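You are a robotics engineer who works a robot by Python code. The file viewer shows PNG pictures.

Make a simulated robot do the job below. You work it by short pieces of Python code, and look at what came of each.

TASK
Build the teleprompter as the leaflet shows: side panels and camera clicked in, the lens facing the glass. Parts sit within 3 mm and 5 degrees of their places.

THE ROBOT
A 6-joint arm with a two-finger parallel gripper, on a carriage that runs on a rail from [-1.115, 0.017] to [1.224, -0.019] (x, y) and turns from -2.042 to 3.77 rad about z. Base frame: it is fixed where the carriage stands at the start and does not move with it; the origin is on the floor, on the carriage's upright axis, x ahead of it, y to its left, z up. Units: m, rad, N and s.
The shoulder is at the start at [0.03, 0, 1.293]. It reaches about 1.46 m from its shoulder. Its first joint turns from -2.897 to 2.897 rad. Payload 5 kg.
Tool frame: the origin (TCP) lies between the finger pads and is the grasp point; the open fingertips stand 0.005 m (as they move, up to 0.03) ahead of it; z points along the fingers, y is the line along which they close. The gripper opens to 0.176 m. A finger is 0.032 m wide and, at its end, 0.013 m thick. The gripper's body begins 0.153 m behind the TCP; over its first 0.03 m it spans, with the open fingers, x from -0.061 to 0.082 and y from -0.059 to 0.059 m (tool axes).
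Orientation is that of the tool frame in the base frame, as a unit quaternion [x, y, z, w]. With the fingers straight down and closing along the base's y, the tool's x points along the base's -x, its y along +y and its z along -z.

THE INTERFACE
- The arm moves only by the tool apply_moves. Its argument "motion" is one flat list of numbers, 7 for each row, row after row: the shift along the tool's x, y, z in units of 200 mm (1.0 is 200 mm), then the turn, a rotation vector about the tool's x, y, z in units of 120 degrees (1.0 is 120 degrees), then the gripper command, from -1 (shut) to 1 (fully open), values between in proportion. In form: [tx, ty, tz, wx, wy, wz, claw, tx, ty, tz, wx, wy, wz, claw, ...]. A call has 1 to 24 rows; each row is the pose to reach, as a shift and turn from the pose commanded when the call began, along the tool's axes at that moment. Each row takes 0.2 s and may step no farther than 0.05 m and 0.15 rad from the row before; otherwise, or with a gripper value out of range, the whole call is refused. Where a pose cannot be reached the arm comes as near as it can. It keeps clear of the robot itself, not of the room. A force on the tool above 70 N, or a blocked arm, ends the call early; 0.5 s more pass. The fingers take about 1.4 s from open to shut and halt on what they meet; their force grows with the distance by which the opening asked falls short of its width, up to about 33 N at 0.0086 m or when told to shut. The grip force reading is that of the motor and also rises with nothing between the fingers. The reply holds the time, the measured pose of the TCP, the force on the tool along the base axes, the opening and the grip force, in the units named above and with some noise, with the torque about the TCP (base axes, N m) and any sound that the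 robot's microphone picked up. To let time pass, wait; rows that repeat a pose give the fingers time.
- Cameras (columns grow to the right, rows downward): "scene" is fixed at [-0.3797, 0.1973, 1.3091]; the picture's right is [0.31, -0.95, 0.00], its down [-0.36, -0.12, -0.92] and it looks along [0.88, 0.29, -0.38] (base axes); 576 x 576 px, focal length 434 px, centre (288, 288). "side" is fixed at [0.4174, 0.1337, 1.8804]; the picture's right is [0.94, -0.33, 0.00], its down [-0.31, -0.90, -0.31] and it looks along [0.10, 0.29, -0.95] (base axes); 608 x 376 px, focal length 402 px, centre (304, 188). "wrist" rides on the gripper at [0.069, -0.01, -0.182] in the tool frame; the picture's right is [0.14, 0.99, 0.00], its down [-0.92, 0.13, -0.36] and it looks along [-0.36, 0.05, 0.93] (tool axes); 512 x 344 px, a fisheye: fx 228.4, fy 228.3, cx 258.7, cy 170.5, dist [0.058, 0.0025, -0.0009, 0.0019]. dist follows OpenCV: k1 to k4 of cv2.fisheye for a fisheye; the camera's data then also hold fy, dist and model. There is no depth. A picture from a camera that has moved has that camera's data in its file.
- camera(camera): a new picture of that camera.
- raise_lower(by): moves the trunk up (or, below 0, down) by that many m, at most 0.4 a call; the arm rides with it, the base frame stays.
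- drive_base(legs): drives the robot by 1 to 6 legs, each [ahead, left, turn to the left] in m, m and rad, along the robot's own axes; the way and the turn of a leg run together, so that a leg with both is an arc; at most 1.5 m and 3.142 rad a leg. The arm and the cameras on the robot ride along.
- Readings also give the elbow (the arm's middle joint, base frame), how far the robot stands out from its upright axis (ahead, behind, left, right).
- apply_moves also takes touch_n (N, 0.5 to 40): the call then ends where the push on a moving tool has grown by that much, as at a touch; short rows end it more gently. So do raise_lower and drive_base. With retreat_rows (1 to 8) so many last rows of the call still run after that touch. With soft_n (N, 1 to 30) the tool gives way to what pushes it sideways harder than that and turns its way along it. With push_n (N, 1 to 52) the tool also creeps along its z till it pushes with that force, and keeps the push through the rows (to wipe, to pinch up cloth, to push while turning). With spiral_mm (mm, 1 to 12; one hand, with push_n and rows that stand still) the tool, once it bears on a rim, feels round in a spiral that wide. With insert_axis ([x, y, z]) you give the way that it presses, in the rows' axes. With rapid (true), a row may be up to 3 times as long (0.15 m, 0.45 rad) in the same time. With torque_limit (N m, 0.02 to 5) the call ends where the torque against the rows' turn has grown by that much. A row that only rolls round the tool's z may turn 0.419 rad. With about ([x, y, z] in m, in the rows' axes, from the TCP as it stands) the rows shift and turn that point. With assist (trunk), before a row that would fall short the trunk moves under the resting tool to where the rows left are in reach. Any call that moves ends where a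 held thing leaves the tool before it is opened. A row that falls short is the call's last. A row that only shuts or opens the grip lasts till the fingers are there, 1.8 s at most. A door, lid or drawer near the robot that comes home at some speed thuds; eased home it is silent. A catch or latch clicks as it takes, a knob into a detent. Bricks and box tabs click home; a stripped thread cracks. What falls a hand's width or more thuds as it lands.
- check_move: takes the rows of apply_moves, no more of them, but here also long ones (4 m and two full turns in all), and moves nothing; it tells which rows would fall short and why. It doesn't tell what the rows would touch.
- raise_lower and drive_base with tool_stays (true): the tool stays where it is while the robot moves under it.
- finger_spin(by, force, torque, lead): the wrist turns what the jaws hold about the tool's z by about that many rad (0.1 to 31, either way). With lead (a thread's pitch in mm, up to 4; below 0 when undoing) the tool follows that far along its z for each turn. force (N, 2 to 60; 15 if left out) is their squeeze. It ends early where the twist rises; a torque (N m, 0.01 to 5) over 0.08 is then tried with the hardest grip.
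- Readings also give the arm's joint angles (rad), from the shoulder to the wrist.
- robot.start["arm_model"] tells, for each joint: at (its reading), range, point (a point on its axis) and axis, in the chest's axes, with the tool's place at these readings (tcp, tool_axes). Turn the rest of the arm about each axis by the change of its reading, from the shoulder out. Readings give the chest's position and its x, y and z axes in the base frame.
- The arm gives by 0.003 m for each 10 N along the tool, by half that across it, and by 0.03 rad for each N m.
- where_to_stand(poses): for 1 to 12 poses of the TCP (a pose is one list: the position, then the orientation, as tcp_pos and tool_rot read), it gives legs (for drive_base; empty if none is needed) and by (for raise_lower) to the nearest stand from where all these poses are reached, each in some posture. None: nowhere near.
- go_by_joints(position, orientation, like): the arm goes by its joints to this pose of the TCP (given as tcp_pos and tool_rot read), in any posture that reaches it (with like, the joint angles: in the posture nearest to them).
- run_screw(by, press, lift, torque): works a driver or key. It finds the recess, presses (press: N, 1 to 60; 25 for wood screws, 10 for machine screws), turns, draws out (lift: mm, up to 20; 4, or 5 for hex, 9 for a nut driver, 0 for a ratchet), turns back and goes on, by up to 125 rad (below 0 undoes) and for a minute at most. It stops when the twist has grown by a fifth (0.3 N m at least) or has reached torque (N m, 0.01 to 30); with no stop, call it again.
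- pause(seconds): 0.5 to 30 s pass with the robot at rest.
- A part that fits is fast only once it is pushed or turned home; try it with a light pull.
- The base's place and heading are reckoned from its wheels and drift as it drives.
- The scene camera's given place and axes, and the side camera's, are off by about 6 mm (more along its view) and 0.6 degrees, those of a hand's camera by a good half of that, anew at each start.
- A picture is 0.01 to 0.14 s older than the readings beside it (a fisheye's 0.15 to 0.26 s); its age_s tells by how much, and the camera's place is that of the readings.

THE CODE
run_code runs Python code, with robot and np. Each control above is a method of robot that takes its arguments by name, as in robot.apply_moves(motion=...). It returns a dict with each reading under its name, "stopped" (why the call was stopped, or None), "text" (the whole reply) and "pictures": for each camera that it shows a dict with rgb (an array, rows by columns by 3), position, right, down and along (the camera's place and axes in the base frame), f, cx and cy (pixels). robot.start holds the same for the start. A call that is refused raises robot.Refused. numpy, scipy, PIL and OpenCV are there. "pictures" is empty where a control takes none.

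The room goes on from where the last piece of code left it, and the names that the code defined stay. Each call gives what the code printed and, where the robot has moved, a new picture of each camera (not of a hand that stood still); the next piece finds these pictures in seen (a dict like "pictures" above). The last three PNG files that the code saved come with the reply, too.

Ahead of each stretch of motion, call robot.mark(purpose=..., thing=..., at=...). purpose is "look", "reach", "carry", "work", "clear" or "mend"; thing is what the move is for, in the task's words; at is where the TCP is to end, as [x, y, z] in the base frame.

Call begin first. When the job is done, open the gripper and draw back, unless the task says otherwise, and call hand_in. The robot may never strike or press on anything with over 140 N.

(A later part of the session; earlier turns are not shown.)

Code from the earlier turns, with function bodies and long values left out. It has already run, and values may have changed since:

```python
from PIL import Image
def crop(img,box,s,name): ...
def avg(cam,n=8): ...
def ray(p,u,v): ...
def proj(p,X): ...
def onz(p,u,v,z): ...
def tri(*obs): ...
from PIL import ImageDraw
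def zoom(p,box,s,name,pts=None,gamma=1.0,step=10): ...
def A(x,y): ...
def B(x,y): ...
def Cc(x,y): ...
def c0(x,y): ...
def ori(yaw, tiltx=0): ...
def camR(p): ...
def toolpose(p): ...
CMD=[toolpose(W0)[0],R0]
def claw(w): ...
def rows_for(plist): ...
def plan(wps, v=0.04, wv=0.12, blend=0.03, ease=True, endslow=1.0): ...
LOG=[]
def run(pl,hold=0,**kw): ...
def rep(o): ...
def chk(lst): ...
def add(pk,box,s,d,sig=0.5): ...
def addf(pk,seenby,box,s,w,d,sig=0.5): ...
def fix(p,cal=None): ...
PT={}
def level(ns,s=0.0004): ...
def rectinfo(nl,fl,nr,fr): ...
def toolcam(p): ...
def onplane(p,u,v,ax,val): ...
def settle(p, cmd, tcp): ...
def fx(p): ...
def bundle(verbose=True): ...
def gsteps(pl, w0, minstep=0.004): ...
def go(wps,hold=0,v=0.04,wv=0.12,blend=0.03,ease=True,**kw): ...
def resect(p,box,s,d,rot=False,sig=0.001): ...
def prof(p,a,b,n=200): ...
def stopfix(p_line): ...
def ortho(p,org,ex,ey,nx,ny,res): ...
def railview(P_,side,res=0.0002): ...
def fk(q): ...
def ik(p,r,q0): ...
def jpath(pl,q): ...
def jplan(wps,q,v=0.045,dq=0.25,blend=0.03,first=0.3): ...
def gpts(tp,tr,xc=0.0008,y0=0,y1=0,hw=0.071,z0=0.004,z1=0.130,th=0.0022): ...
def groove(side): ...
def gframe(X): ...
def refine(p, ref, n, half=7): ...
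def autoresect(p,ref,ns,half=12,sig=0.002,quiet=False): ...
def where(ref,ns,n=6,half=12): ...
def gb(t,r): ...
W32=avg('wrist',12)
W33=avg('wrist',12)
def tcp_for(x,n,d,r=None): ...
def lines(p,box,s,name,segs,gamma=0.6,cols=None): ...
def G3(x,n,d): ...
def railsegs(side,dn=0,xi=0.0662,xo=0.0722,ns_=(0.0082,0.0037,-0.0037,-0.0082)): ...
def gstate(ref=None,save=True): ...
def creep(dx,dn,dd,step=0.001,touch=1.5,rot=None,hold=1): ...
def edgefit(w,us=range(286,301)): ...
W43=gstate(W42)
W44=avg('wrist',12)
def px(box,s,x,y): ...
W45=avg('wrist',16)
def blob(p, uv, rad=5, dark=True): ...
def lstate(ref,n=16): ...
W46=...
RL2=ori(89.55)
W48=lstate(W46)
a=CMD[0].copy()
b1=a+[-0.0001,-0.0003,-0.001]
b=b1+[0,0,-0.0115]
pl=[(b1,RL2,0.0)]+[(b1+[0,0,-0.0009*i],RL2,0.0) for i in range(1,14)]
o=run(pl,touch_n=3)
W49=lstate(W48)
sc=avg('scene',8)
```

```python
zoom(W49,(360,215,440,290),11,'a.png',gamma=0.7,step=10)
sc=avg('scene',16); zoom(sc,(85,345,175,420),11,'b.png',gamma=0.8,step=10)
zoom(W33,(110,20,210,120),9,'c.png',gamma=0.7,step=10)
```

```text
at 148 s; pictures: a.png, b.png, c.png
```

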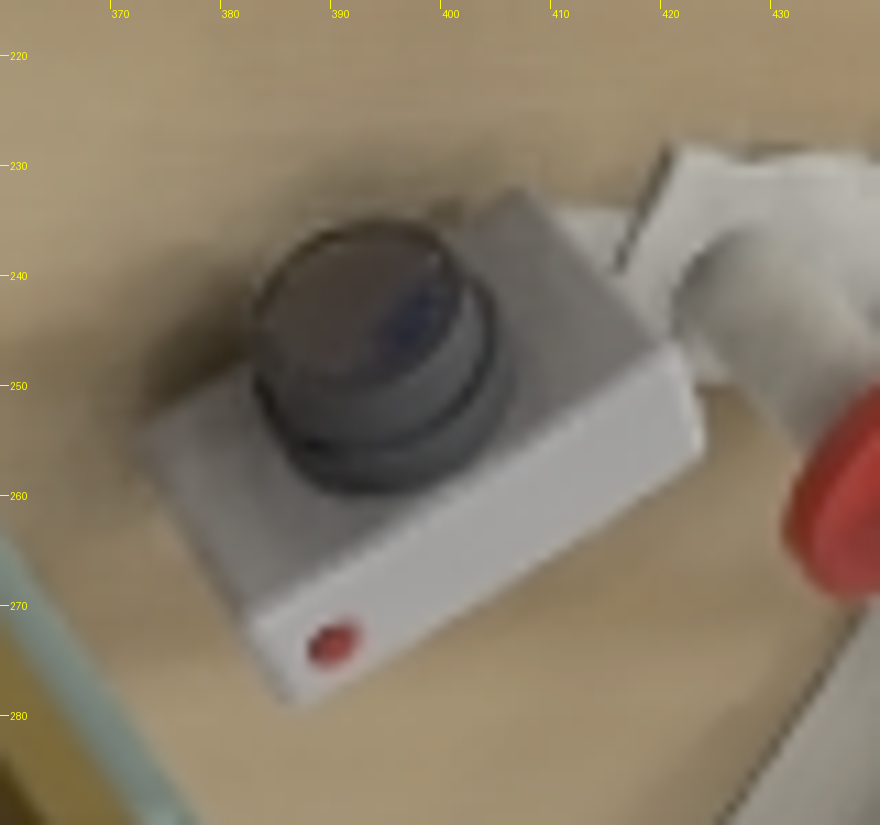

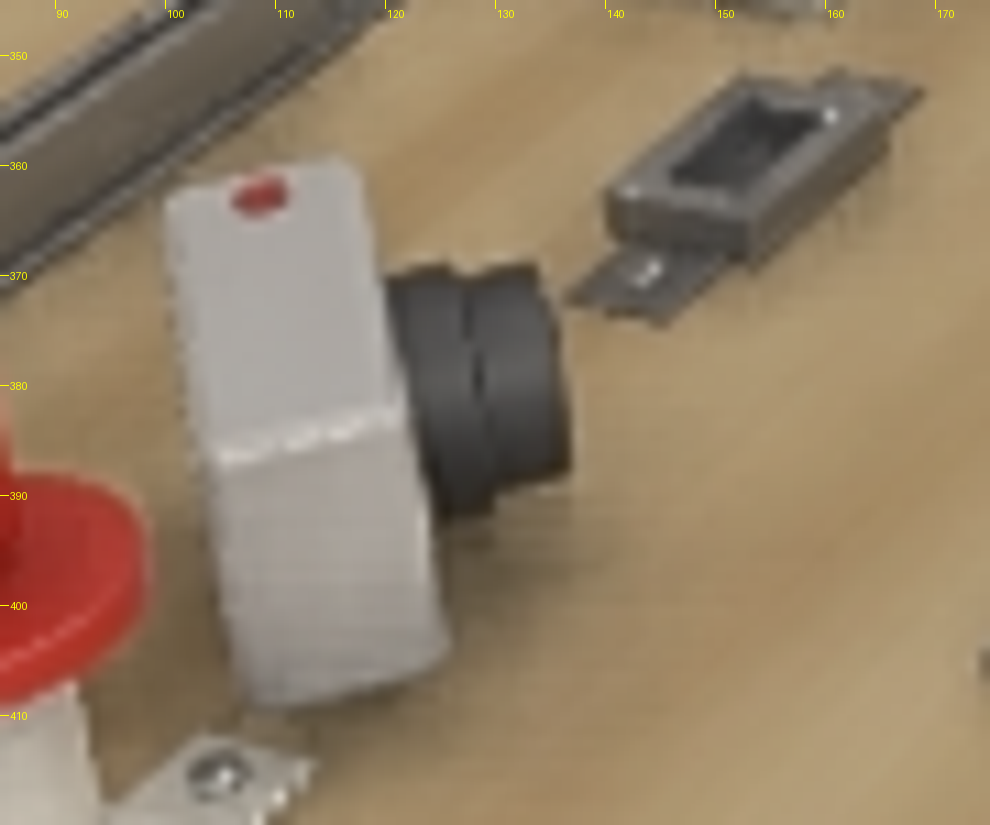

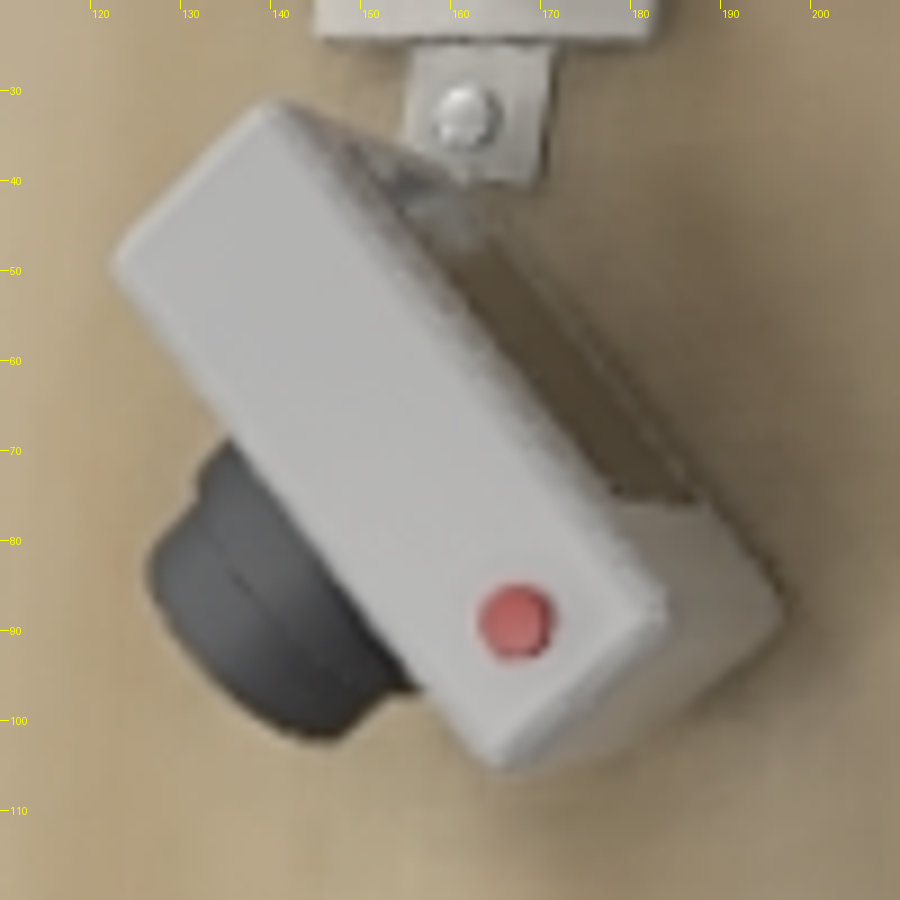

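```python
for n in ['cam top bl','cam top fl','cam top br','cam top fr','cam button','shoe nl','shoe nr','shoe fl','shoe fr']: print(n,PT[n].round(4))
S=fix(sc); A=fx(W49); C_=fx(W33)
pa=lambda x,y:px((360,215),11,x,y); pb=lambda x,y:px((85,345),11,x,y); pc=lambda x,y:px((110,20),9,x,y)
def tri2(obs):
    M=np.zeros((3,3)); v=np.zeros(3)
    for p,uv in obs:
        d=ray(p,*uv); d=d/np.linalg.norm(d); P=np.eye(3)-np.outer(d,d); M+=P; v+=P@p['position']
    X=np.linalg.solve(M,v); return X,[np.round(proj(p,X)-uv,1) for p,uv in obs]
for n,obs in {'top fl':[(A,pa(678,338)),(S,pb(403,410)),(C_,pc(106,265))],'top bl':[(A,pa(708,455)),(S,pb(203,455)),(C_,pc(270,95))],'top fr':[(A,pa(243,620)),(S,pb(355,152)),(C_,pc(497,775))],'top br':[(A,pa(295,712)),(S,pb(162,197)),(C_,pc(672,610))],'bot fl':[(A,pa(518,183)),(S,pb(453,660))],'bot br':[(C_,pc(787,612)),(S,pb(215,490))]}.items():
    X,e=tri2(obs); print(n,X.round(4),e)
zoom(W43,(320,115,440,200),9,'a.png',gamma=0.9,step=10)
zoom(W44,(415,130,480,190),14,'b.png',gamma=0.7,step=5,pts=proj(fix(W44),np.array([PT[n] for n in ['shoe nl','shoe nr','shoe fl','shoe fr']])))
zoom(W33,(100,225,150,275),18,'c.png',gamma=0.7,step=5,pts=proj(fx(W33),np.array([PT[n] for n in ['shoe nl','shoe nr','shoe fl','shoe fr']])))
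```

```text
cam top bl [0.1512 0.7114 0.8434]
cam top fl [0.1716 0.6899 0.8427]
cam top br [0.2141 0.7718 0.8442]
cam top fr [0.2363 0.7494 0.8438]
cam button [0.2171 0.7531 0.8459]
shoe nl [0.4787 0.6359 0.8214]
shoe nr [0.5203 0.6348 0.8219]
shoe fl [0.4796 0.665  0.8217]
shoe fr [0.5209 0.6637 0.822 ]
top fl [0.1724 0.6887 0.8423] [array([-0.1,  0.6]), array([0.4, 0.3]), array([-0.2, -0.3])]
top bl [0.1512 0.7124 0.8437] [array([-0. , -0.2]), array([-0. , -0.2]), array([ 0.2, -0.2])]
top fr [0.2373 0.7497 0.8427] [array([0.1, 0.2]), array([-0.1,  0.3]), array([-0.3,  0.4])]
top br [0.2146 0.7727 0.8432] [array([ 0.2, -0. ]), array([ 0.1, -0. ]), array([0.3, 0.1])]
bot fl [0.1741 0.69   0.7907] [array([-0. , -0.2]), array([-0.1, -0.1])]
bot br [0.2145 0.7717 0.781 ] [array([ 0.8, -0.8]), array([ 0.8, -0.4])]
at 148 s; pictures: a.png, b.png, c.png
```

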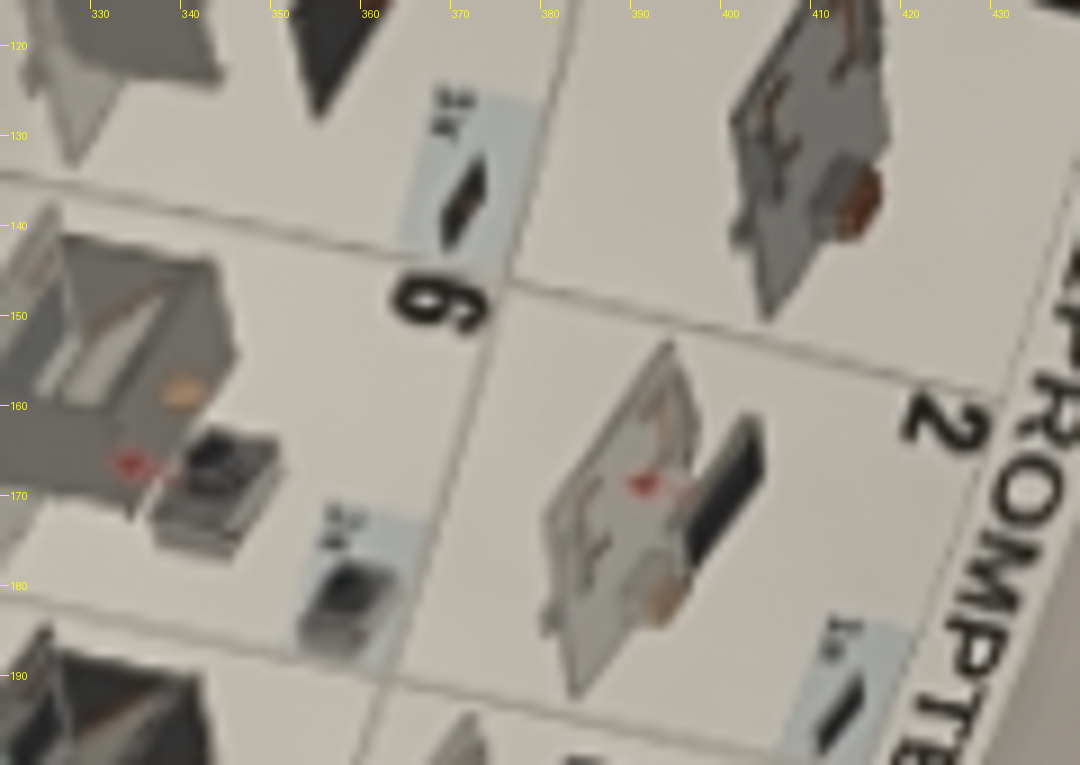

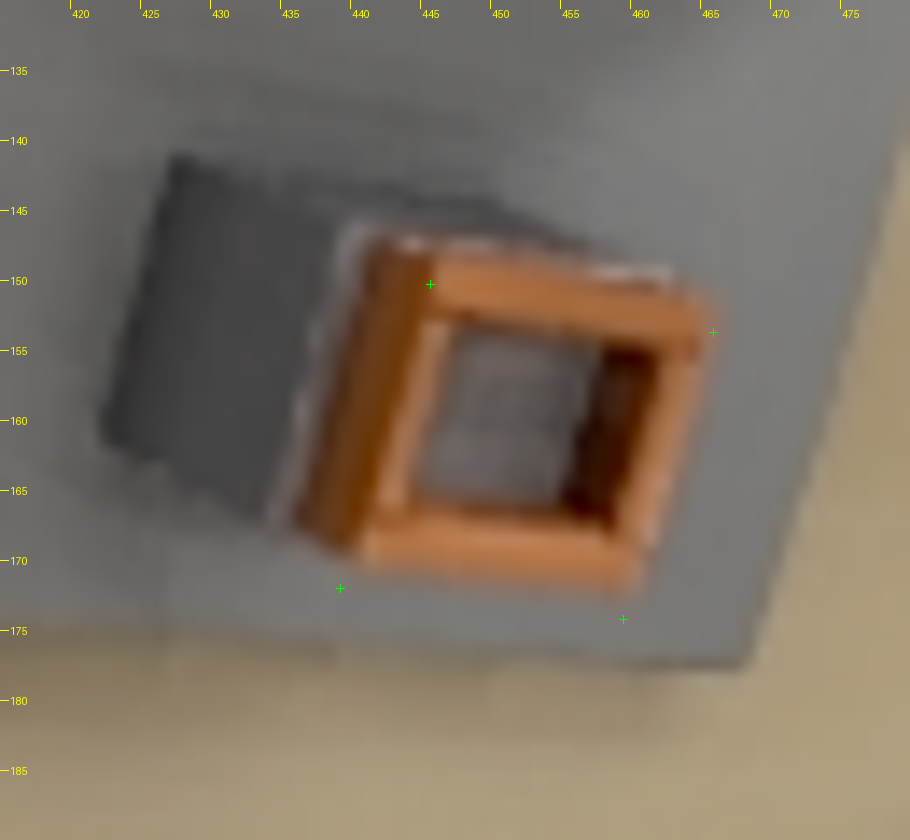

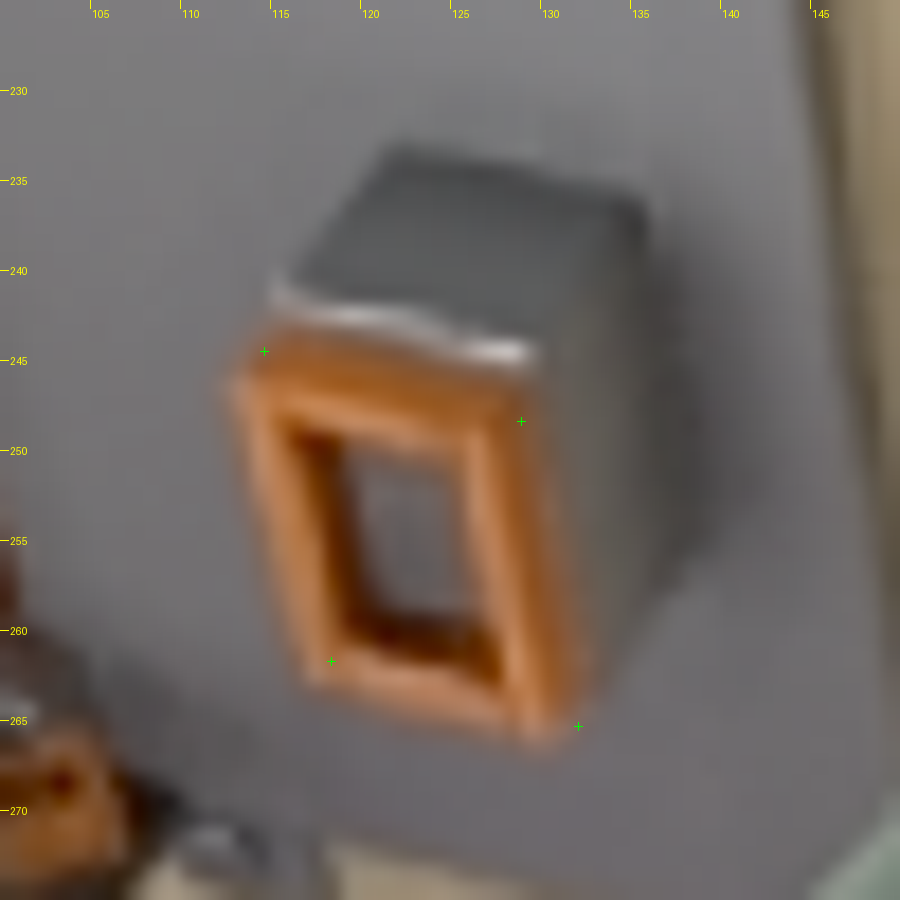

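```python
CC=np.array([0.1939,0.7309,0.79])
names=sorted([k for k in globals() if k[0]=='W' and k[1:].rstrip('b').isdigit() and isinstance(globals()[k],dict)],key=lambda k:int(k[1:].rstrip('b')))
ims=[];lab=[]
for k in names:
    p=globals()[k]; q=fix(p); d=CC-q['position']; u,v=proj(q,CC)
    if d@q['along']>0 and 25<u<487 and 25<v<300:
        dep=np.degrees(np.arctan2(-d[2],np.hypot(d[0],d[1]))); az=np.degrees(np.arctan2(d[1],d[0]))
        print(k,round(u),round(v),'dep',round(dep),'az',round(az),'dist',round(np.linalg.norm(d),2))
        if dep<60:
            zoom(p,(int(u)-25,int(v)-25,int(u)+25,int(v)+25),6,'tmp.png',gamma=0.6,step=100); im=Image.open('tmp.png').copy(); ImageDraw.Draw(im).text((5,285),k,fill=(0,255,0)); ims.append(np.array(im))
ims=ims[:16]
while len(ims)%4: ims.append(ims[0]*0)
Image.fromarray(np.vstack([np.hstack(ims[i:i+4]) for i in range(0,len(ims),4)])).save('a.png')
```

```text
W10 304 230 dep 52 az 115 dist 0.45
W11 308 248 dep 48 az 115 dist 0.41
W12 421 247 dep 35 az 146 dist 0.57
W13 426 253 dep 33 az 146 dist 0.56
W14 267 243 dep 50 az 101 dist 0.39
W15 266 245 dep 50 az 100 dist 0.39
W16 363 247 dep 43 az 133 dist 0.48
W17 366 251 dep 42 az 133 dist 0.47
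W18 368 254 dep 40 az 133 dist 0.47
W19 369 254 dep 40 az 133 dist 0.47
W20 181 72 dep 71 az -95 dist 0.37
W21 168 70 dep 68 az -95 dist 0.33
W24 175 72 dep 70 az -94 dist 0.35
W25 175 68 dep 70 az -97 dist 0.35
W25b 175 68 dep 70 az -97 dist 0.35
W26 172 71 dep 69 az -95 dist 0.35
W27 172 70 dep 69 az -94 dist 0.35
W27b 172 70 dep 69 az -94 dist 0.35
W28 171 69 dep 69 az -97 dist 0.34
W30 417 243 dep 36 az 146 dist 0.57
W31 430 261 dep 34 az 146 dist 0.55
W32 177 72 dep 70 az -95 dist 0.36
W33 168 70 dep 68 az -95 dist 0.33
W46 390 243 dep 40 az 140 dist 0.54
W47 389 245 dep 40 az 140 dist 0.53
W48 390 245 dep 40 az 140 dist 0.53
W49 391 247 dep 39 az 140 dist 0.53
at 148 s; pictures: tmp.png, a.png
```

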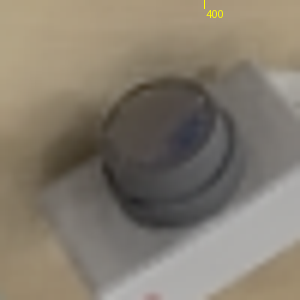

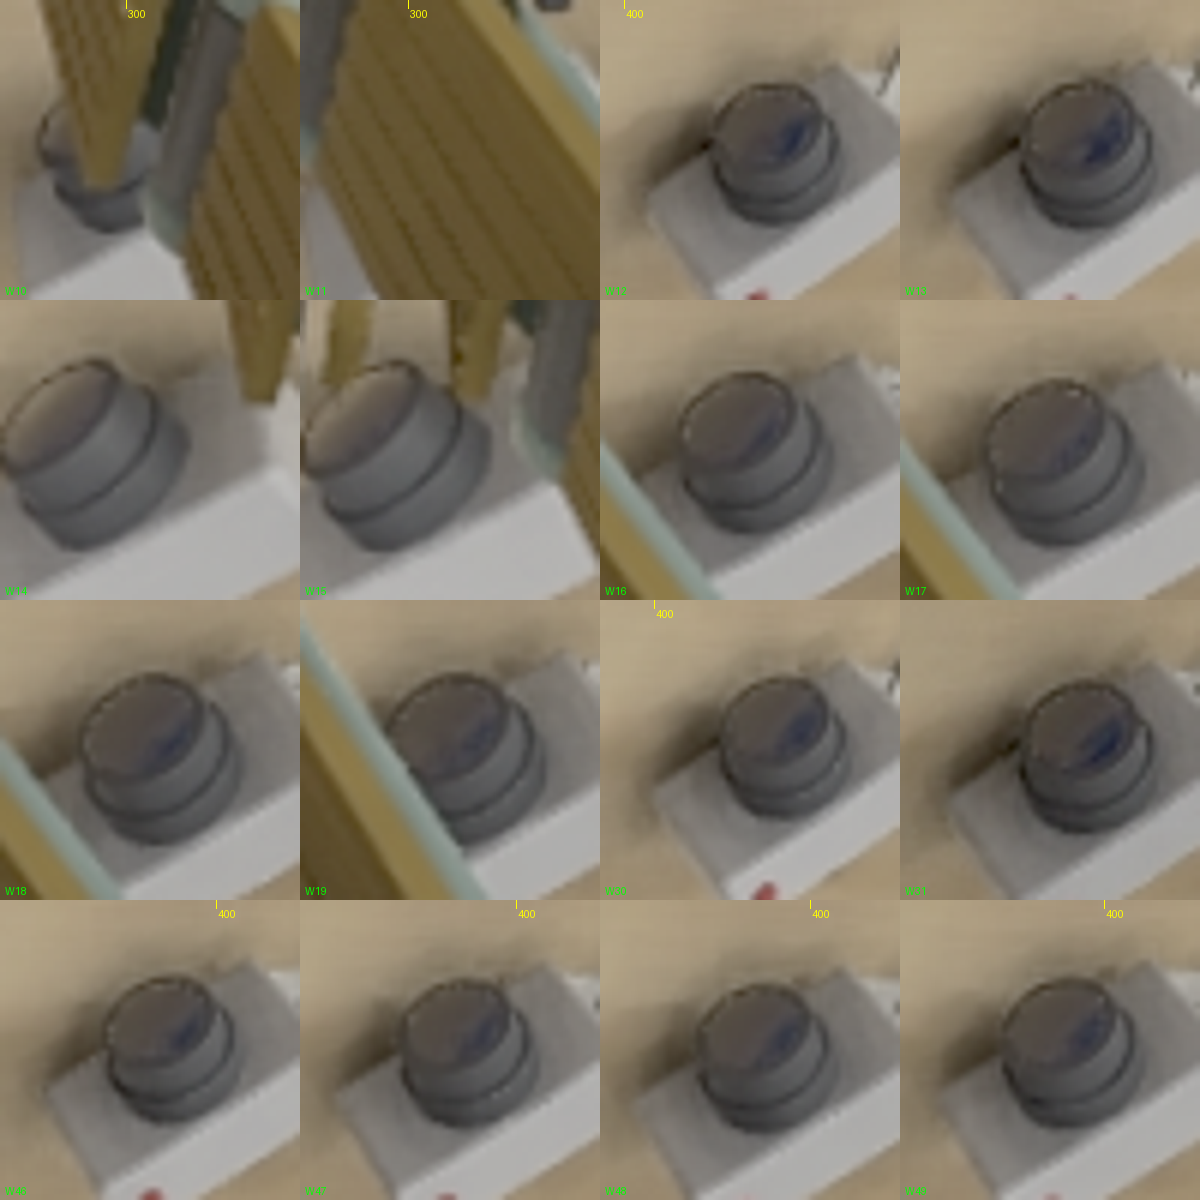

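```python
Sd=fix(avg('side',4)); print('red stick',tri((Sd,132.5,148.5),(S,78.5,375))[0].round(3),'disc',tri((Sd,132,154),(S,81,396))[0].round(3))
robot.mark(purpose='clear',thing='lid',at=[0.4977,0.5424,0.985])
o=run([(CMD[0],CMD[1],0.036)]); print(o['grip_width'],o['force'],'heard' in o['text'])
q_=o['joint angles'] if 'joint angles' in o else o['joint_angles']
RC=ori(133.3)
wps=[((0.4977,0.5424,0.995),RL2,0.036),((0.34,0.645,0.995),ori(112),0.085),((0.1939,0.7309,0.95),RC,0.112),((0.1939,0.7309,0.893),RC,0.112)]
pl=jplan(wps,q_,v=0.044,dq=0.28,blend=0.025)
print(len(pl))
for p_,r_,w_ in pl: print(p_.round(3),round(w_,3))
ck=robot.check_move(motion=rows_for(pl[:24]))['text']; print(ck)
```

```text
red stick [0.112 0.715 0.889] disc [0.1   0.713 0.857]
0.0355 [0.1, 0.5, 0.9] False
13
[0.498 0.542 0.952] 0.036
[0.496 0.543 0.978] 0.036
[0.468 0.561 0.995] 0.045
[0.432 0.585 0.995] 0.057
[0.395 0.609 0.995] 0.068
[0.358 0.633 0.995] 0.079
[0.321 0.656 0.989] 0.089
[0.284 0.678 0.978] 0.095
[0.248 0.699 0.967] 0.102
[0.211 0.721 0.955] 0.112
[0.194 0.731 0.925] 0.112
[0.194 0.731 0.902] 0.112
[0.194 0.731 0.893] 0.112
every row is in reach
at 148 s; pictures: scene, wrist, side
```

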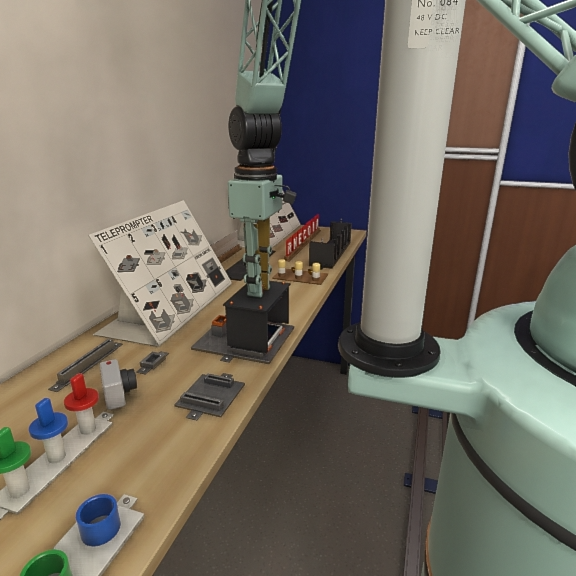

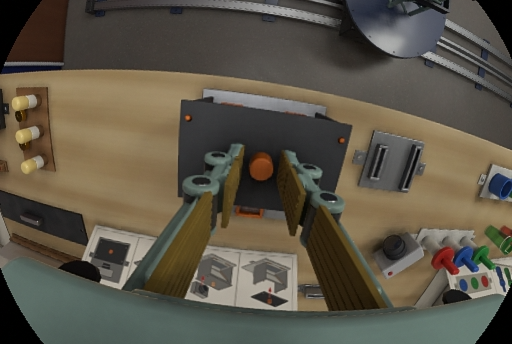

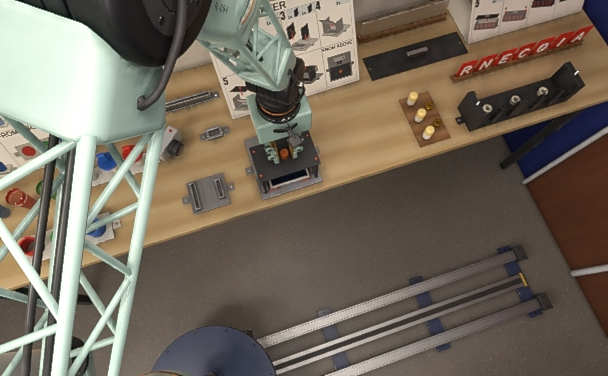

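```python
Sd=fix(avg('side',8)); S=fix(avg('scene',8))
zoom(Sd,(105,115,195,185),11,'a.png',gamma=0.8,step=10)
zoom(S,(50,350,140,440),10,'b.png',gamma=0.8,step=10)
zoom(W32,(120,0,220,110),8,'c.png',gamma=0.8,step=10)
```

```text
at 148 s; pictures: a.png, b.png, c.png
```

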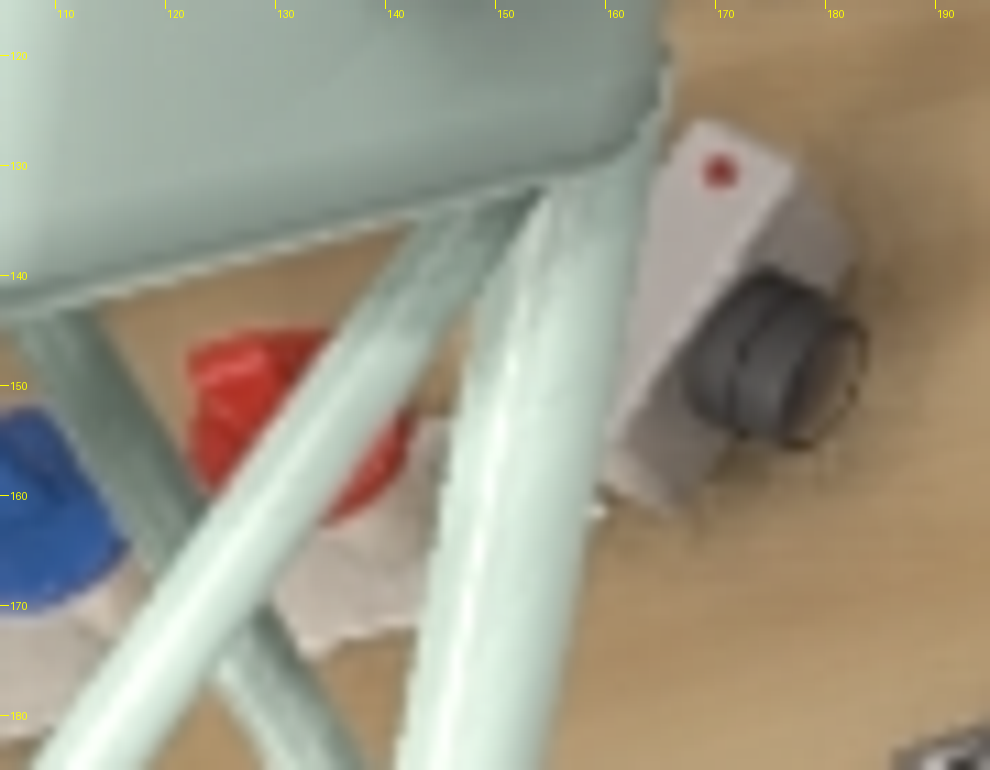

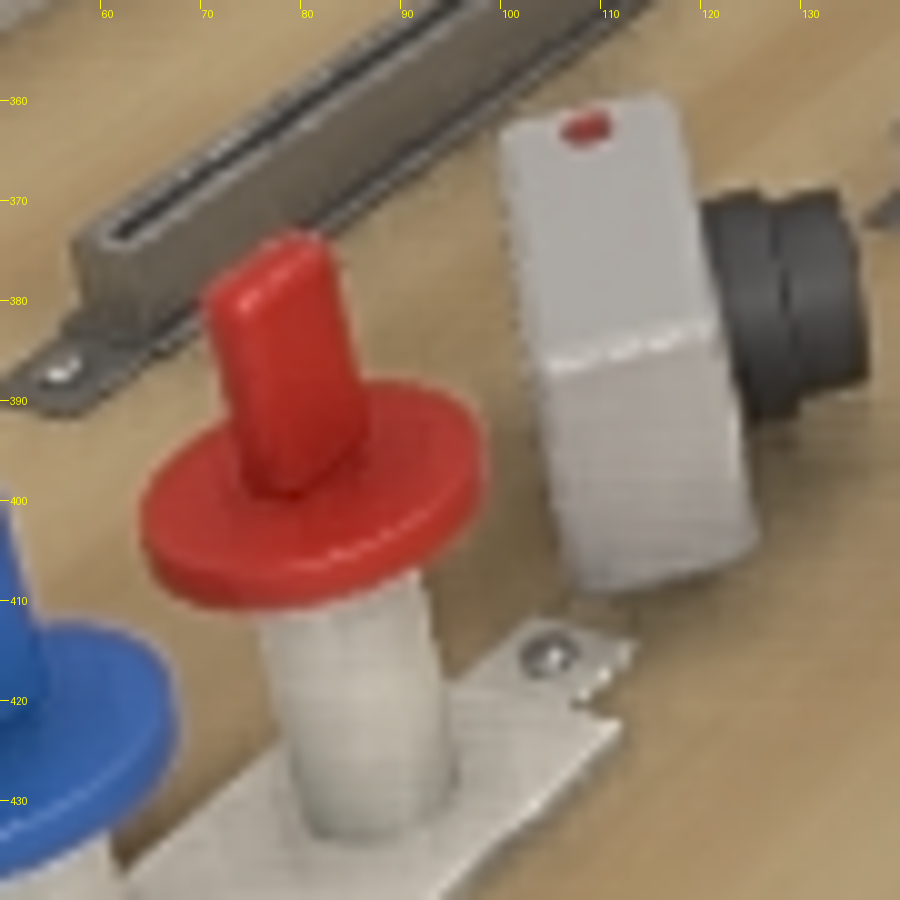

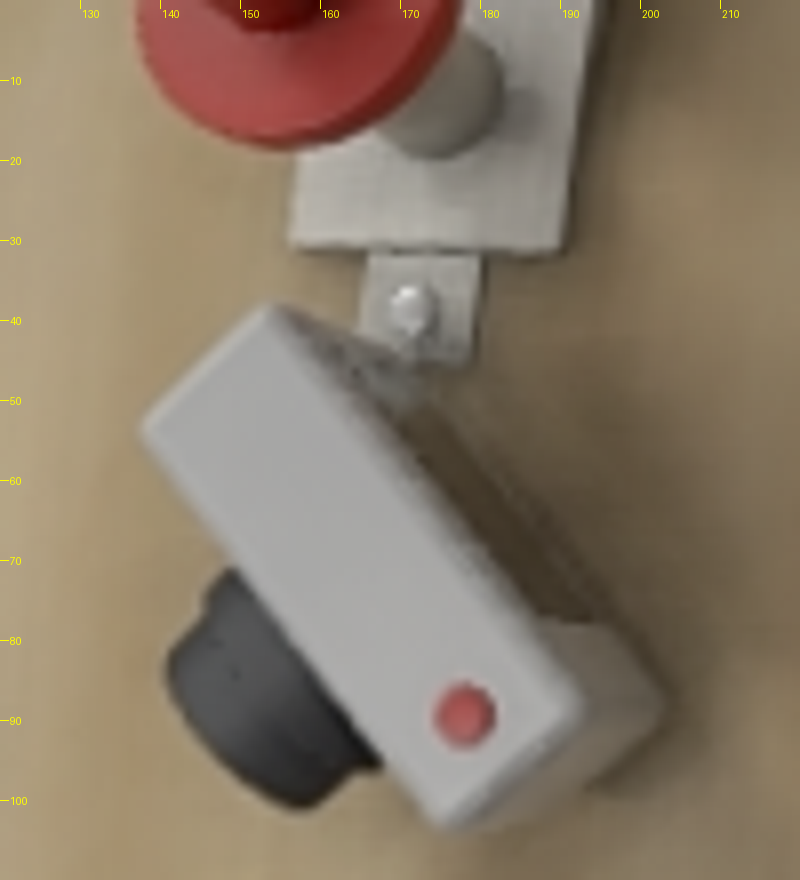

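```python
Xd,e=tri((Sd,131.8,153.3),(S,81.2,398.2)); print('disc',Xd.round(4),e)
Xt,e=tri((Sd,126,147.3),(S,76.6,377)); print('tab top',Xt.round(4),e)
rim=np.array([onz(fx(W32),*px((120,0),8,x,y),Xd[2]) for x,y in [(135,20),(165,100),(215,135),(280,150),(350,130),(410,80),(445,10)]]); print(rim.round(4), np.linalg.norm(rim[:,:2]-Xd[:2],axis=1).round(4))
tc=toolcam(W45)
def onx(p,u,v,x):
    d=ray(p,u,v); return p['position']+d*(x-p['position'][0])/d[0]
for nm,(x,y),xx in [('kn1 L',(350,388),0.021),('kn1 R',(679,433),0.021),('kn1 L outer',(284,400),0.019),('kn1 R outer',(738,455),0.019),('kn2 L',(290,510),0.021),('kn2 R',(752,570),0.021),('kn2 L outer',(202,525),0.019),('kn2 R outer',(827,595),0.019),('tip L out',(397,338),0.016),('tip L in',(461,342),0.016),('tip R in',(560,354),0.016),('tip R out',(620,368),0.016)]:
    print(nm,onx(tc,*px((150,70),4.5,x,y),xx).round(4))
for wd in (0.112,0.104,0.089):
    for lab_,yy,xx in (('tip',0.013,0.016),('knuckle1',0.027,0.021),('knuckle2',0.033,0.021)):
        ds=[np.linalg.norm((np.array([0.1939,0.7309,0])+RC.apply([sx*xx,sy*(wd/2+yy),0]))[:2]-Xd[:2]) for sx in (1,-1) for sy in (1,-1)]
        print(wd,lab_,round(min(ds),4))
```

```text
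disc [0.1001 0.7151 0.8532] [array([0.1, 0.2]), array([-0.3, -0.1])]
tab top [0.101  0.7151 0.8949] [array([-0.1, -0.1]), array([0.1, 0.1])]
[[0.1062 0.6867 0.8532]
 [0.1201 0.6941 0.8532]
 [0.1263 0.7039 0.8532]
 [0.1291 0.7156 0.8532]
 [0.126  0.7271 0.8532]
 [0.1181 0.736  0.8532]
 [0.1067 0.7401 0.8532]] [0.0291 0.029  0.0285 0.029  0.0286 0.0275 0.0259]
kn1 L [ 0.021  -0.0276 -0.0256]
kn1 R [ 0.021   0.0261 -0.0259]
kn1 L outer [ 0.019  -0.0374 -0.0298]
kn1 R outer [ 0.019   0.0364 -0.027 ]
kn2 L [ 0.021  -0.0285 -0.0733]
kn2 R [ 0.021   0.027  -0.0737]
kn2 L outer [ 0.019  -0.0383 -0.0764]
kn2 R outer [ 0.019   0.0373 -0.0742]
tip L out [ 0.016  -0.0241  0.0265]
tip L in [ 0.016  -0.0106  0.0301]
tip R in [0.016  0.0108 0.0315]
tip R out [0.016  0.0235 0.027 ]
0.112 tip 0.0382
0.112 knuckle1 0.0321
0.112 knuckle2 0.0334
0.104 tip 0.0395
0.104 knuckle1 0.0319
0.104 knuckle2 0.0324
0.089 tip 0.0427
0.089 knuckle1 0.0327
0.089 knuckle2 0.0319
at 148 s; pictures: none, as the robot has not moved
```

```python
robot.mark(purpose='reach',thing='camera',at=[0.1939,0.7309,0.843])
wps=[((0.4977,0.5424,0.995),RL2,0.036),((0.34,0.645,0.995),ori(112),0.085),((0.1945,0.7309,0.96),RC,0.106),((0.1942,0.7309,0.90),RC,0.106)]
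pl=jplan(wps,q_,v=0.044,dq=0.28,blend=0.025)+[(np.array([0.1942,0.7309,z]),RC,0.106) for z in (0.894,0.891)]
o=run(pl); rep(o)
W50=avg('wrist',12)
cn=['cam top bl','cam top fl','cam top br','cam top fr','cam button']
zoom(W50,(150,70,380,250),4.3,'w.png',gamma=0.8,step=10,pts=proj(fix(W50),np.array([PT[n] for n in cn])))
S=fix(avg('scene',8)); zoom(S,(30,300,170,440),7,'b.png',gamma=0.8,step=10)
```

```text
t: 151.7
tcp_pos: [0.1938, 0.7324, 0.8918]
tool_rot: [0.917, -0.398, -0.003, 0.001]
force: [0.3, 0.3, 0.3]
torque: [-0.01, 0.01, -0.04]
grip_width: 0.1059
gripper_force: 0.0
joint angles: [-1.346, 0.922, 0.0, 1.864, 0.016, 0.358, -0.991]
elbow: [0.1489, 0.5316, 1.6522]
joints allow a turn about the tool's z of: [4.014, -1.92]
trunk travel left (down, up): [-0.26, 0.09]
robot x, y, heading: [0.002, -0.0037, -0.004]
stands out: [1.456, 1.347, 0.801, 0.247]
chest position: [-0.0004, 0.0008, 1.2931]
chest axes: [[1.0, 0.0, 0.0], [0.0, 1.0, -0.0001], [0.0, 0.0001, 1.0]]
camTCP [0.1948 0.7299 0.8911] cmd [0.1942 0.7309 0.891 ] rot err deg [-0.07  0.36 -0.05]
at 152 s; pictures: scene, wrist, side, w.png, b.png
```

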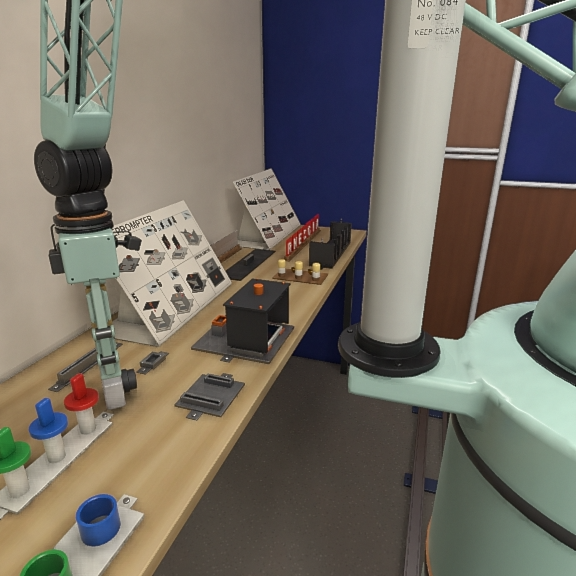

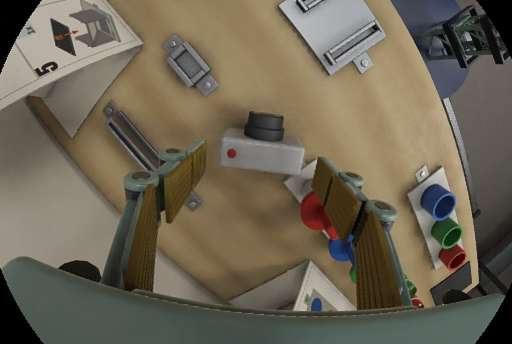

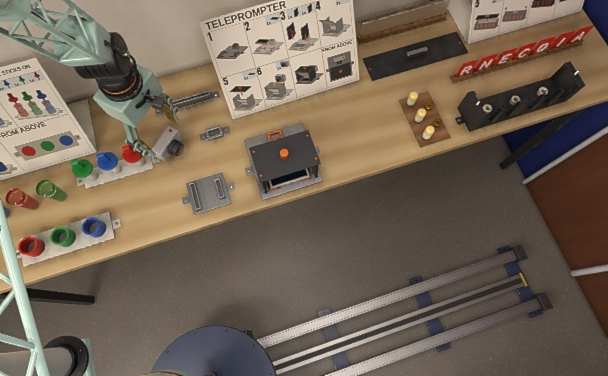

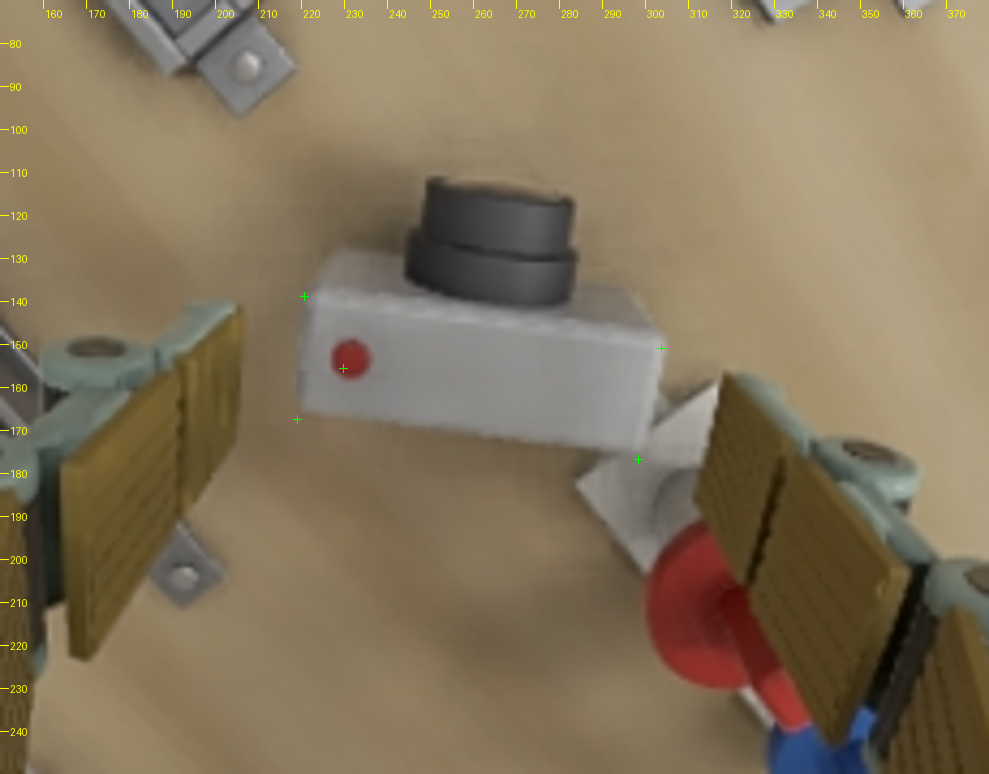

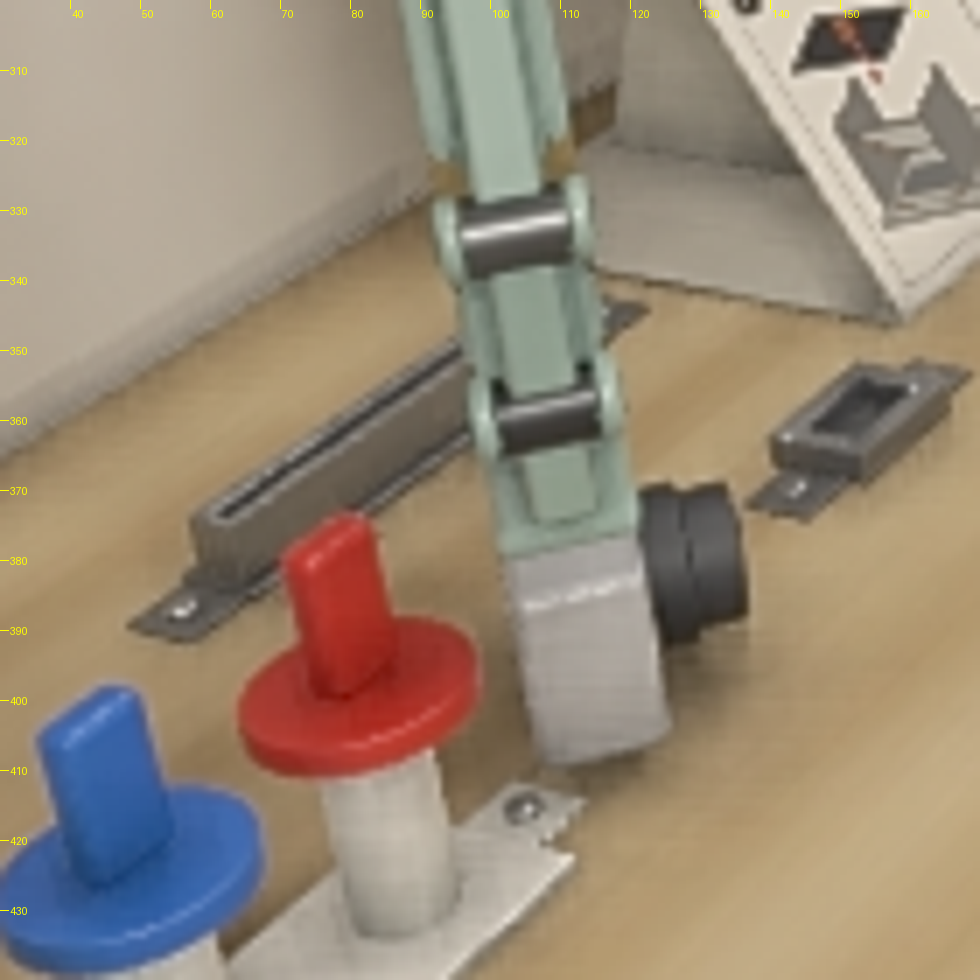

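```python
q=fix(W50); tp,tr=toolpose(W50); P4=[]
for n,(x,y) in [('fr',(311,287)),('fl',(665,337)),('bl',(644,453)),('br',(299,409))]:
    X=onz(q,*px((150,70),4.3,x,y),0.8432); P4.append(X); print(n,X.round(4),RC.inv().apply(X-tp).round(4))
P4=np.array(P4); print('centre rel',(P4.mean(0)-tp).round(4),'yaw',np.degrees(np.arctan2(*((P4[0]+P4[3]-P4[1]-P4[2])[[1,0]]))).round(2))
for n,(x,y),z in [('lens front L',(428,180),0.817),('lens front R',(576,200),0.817),('lens base L',(404,265),0.817),('lens base R',(577,285),0.817),('bot fr',(336,252),0.7907),('bot fl',(634,291),0.7907)]:
    X=onz(q,*px((150,70),4.3,x,y),z); print(n,RC.inv().apply(X-P4.mean(0)).round(4))
```

```text
fr [0.2372 0.7467 0.8432] [ 0.0168 -0.0424  0.0479]
fl [0.1737 0.6875 0.8432] [0.0164 0.0444 0.0479]
bl [0.1518 0.7093 0.8432] [-0.0145  0.0454  0.0479]
br [0.2157 0.7699 0.8432] [-0.0147 -0.0427  0.0479]
centre rel [-0.0002 -0.0015 -0.0479] yaw 43.23
lens front L [ 0.0417 -0.0195  0.0262]
lens front R [0.042  0.0192 0.0262]
lens base L [ 0.0185 -0.0229  0.0262]
lens base R [0.0195 0.0233 0.0262]
bot fr [ 0.0142 -0.044   0.0525]
bot fl [0.0148 0.0443 0.0525]
at 152 s; pictures: none, as the robot has not moved
```

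```python
o=go([((0.1942,0.7299,0.843),RC,0.106)],v=0.014,touch_n=3); 
print(o['tcp_pos'],o['force'],o['stopped'])
if not o['stopped']:
    o=run([(CMD[0],CMD[1],0.0)],hold=1); rep(o)
W51=avg('wrist',16)
zoom(W51,(170,80,360,230),5.2,'w.png',gamma=0.8,step=10)
S51=fix(avg('scene',8)); zoom(S51,(50,330,160,440),9,'b.png',gamma=0.8,step=10)
```

```text
[0.1939, 0.7311, 0.8434] [-0.2, 0.1, 0.2] None
t: 155.2
tcp_pos: [0.194, 0.731, 0.8439]
tool_rot: [0.917, -0.398, -0.003, 0.001]
force: [0.2, 0.8, -0.3]
mean force: [0.35, -0.01, 0.36]
torque: [-0.06, 0.01, -0.02]
grip_width: 0.0915
gripper_force: 32.5
joint angles: [-1.347, 0.988, 0.0, 1.854, 0.019, 0.302, -0.993]
elbow: [0.1539, 0.5534, 1.6128]
joints allow a turn about the tool's z of: [4.014, -1.92]
trunk travel left (down, up): [-0.26, 0.09]
robot x, y, heading: [0.002, -0.0037, -0.004]
stands out: [1.456, 1.347, 0.8, 0.247]
chest position: [-0.0004, 0.0007, 1.2931]
chest axes: [[1.0, 0.0, 0.0], [0.0, 1.0, 0.0], [0.0, 0.0, 1.0]]
camTCP [0.1937 0.7301 0.845 ] cmd [0.1942 0.7299 0.843 ] rot err deg [ 0.02  0.3  -0.07]
at 155 s; pictures: scene, wrist, side, w.png, b.png
```

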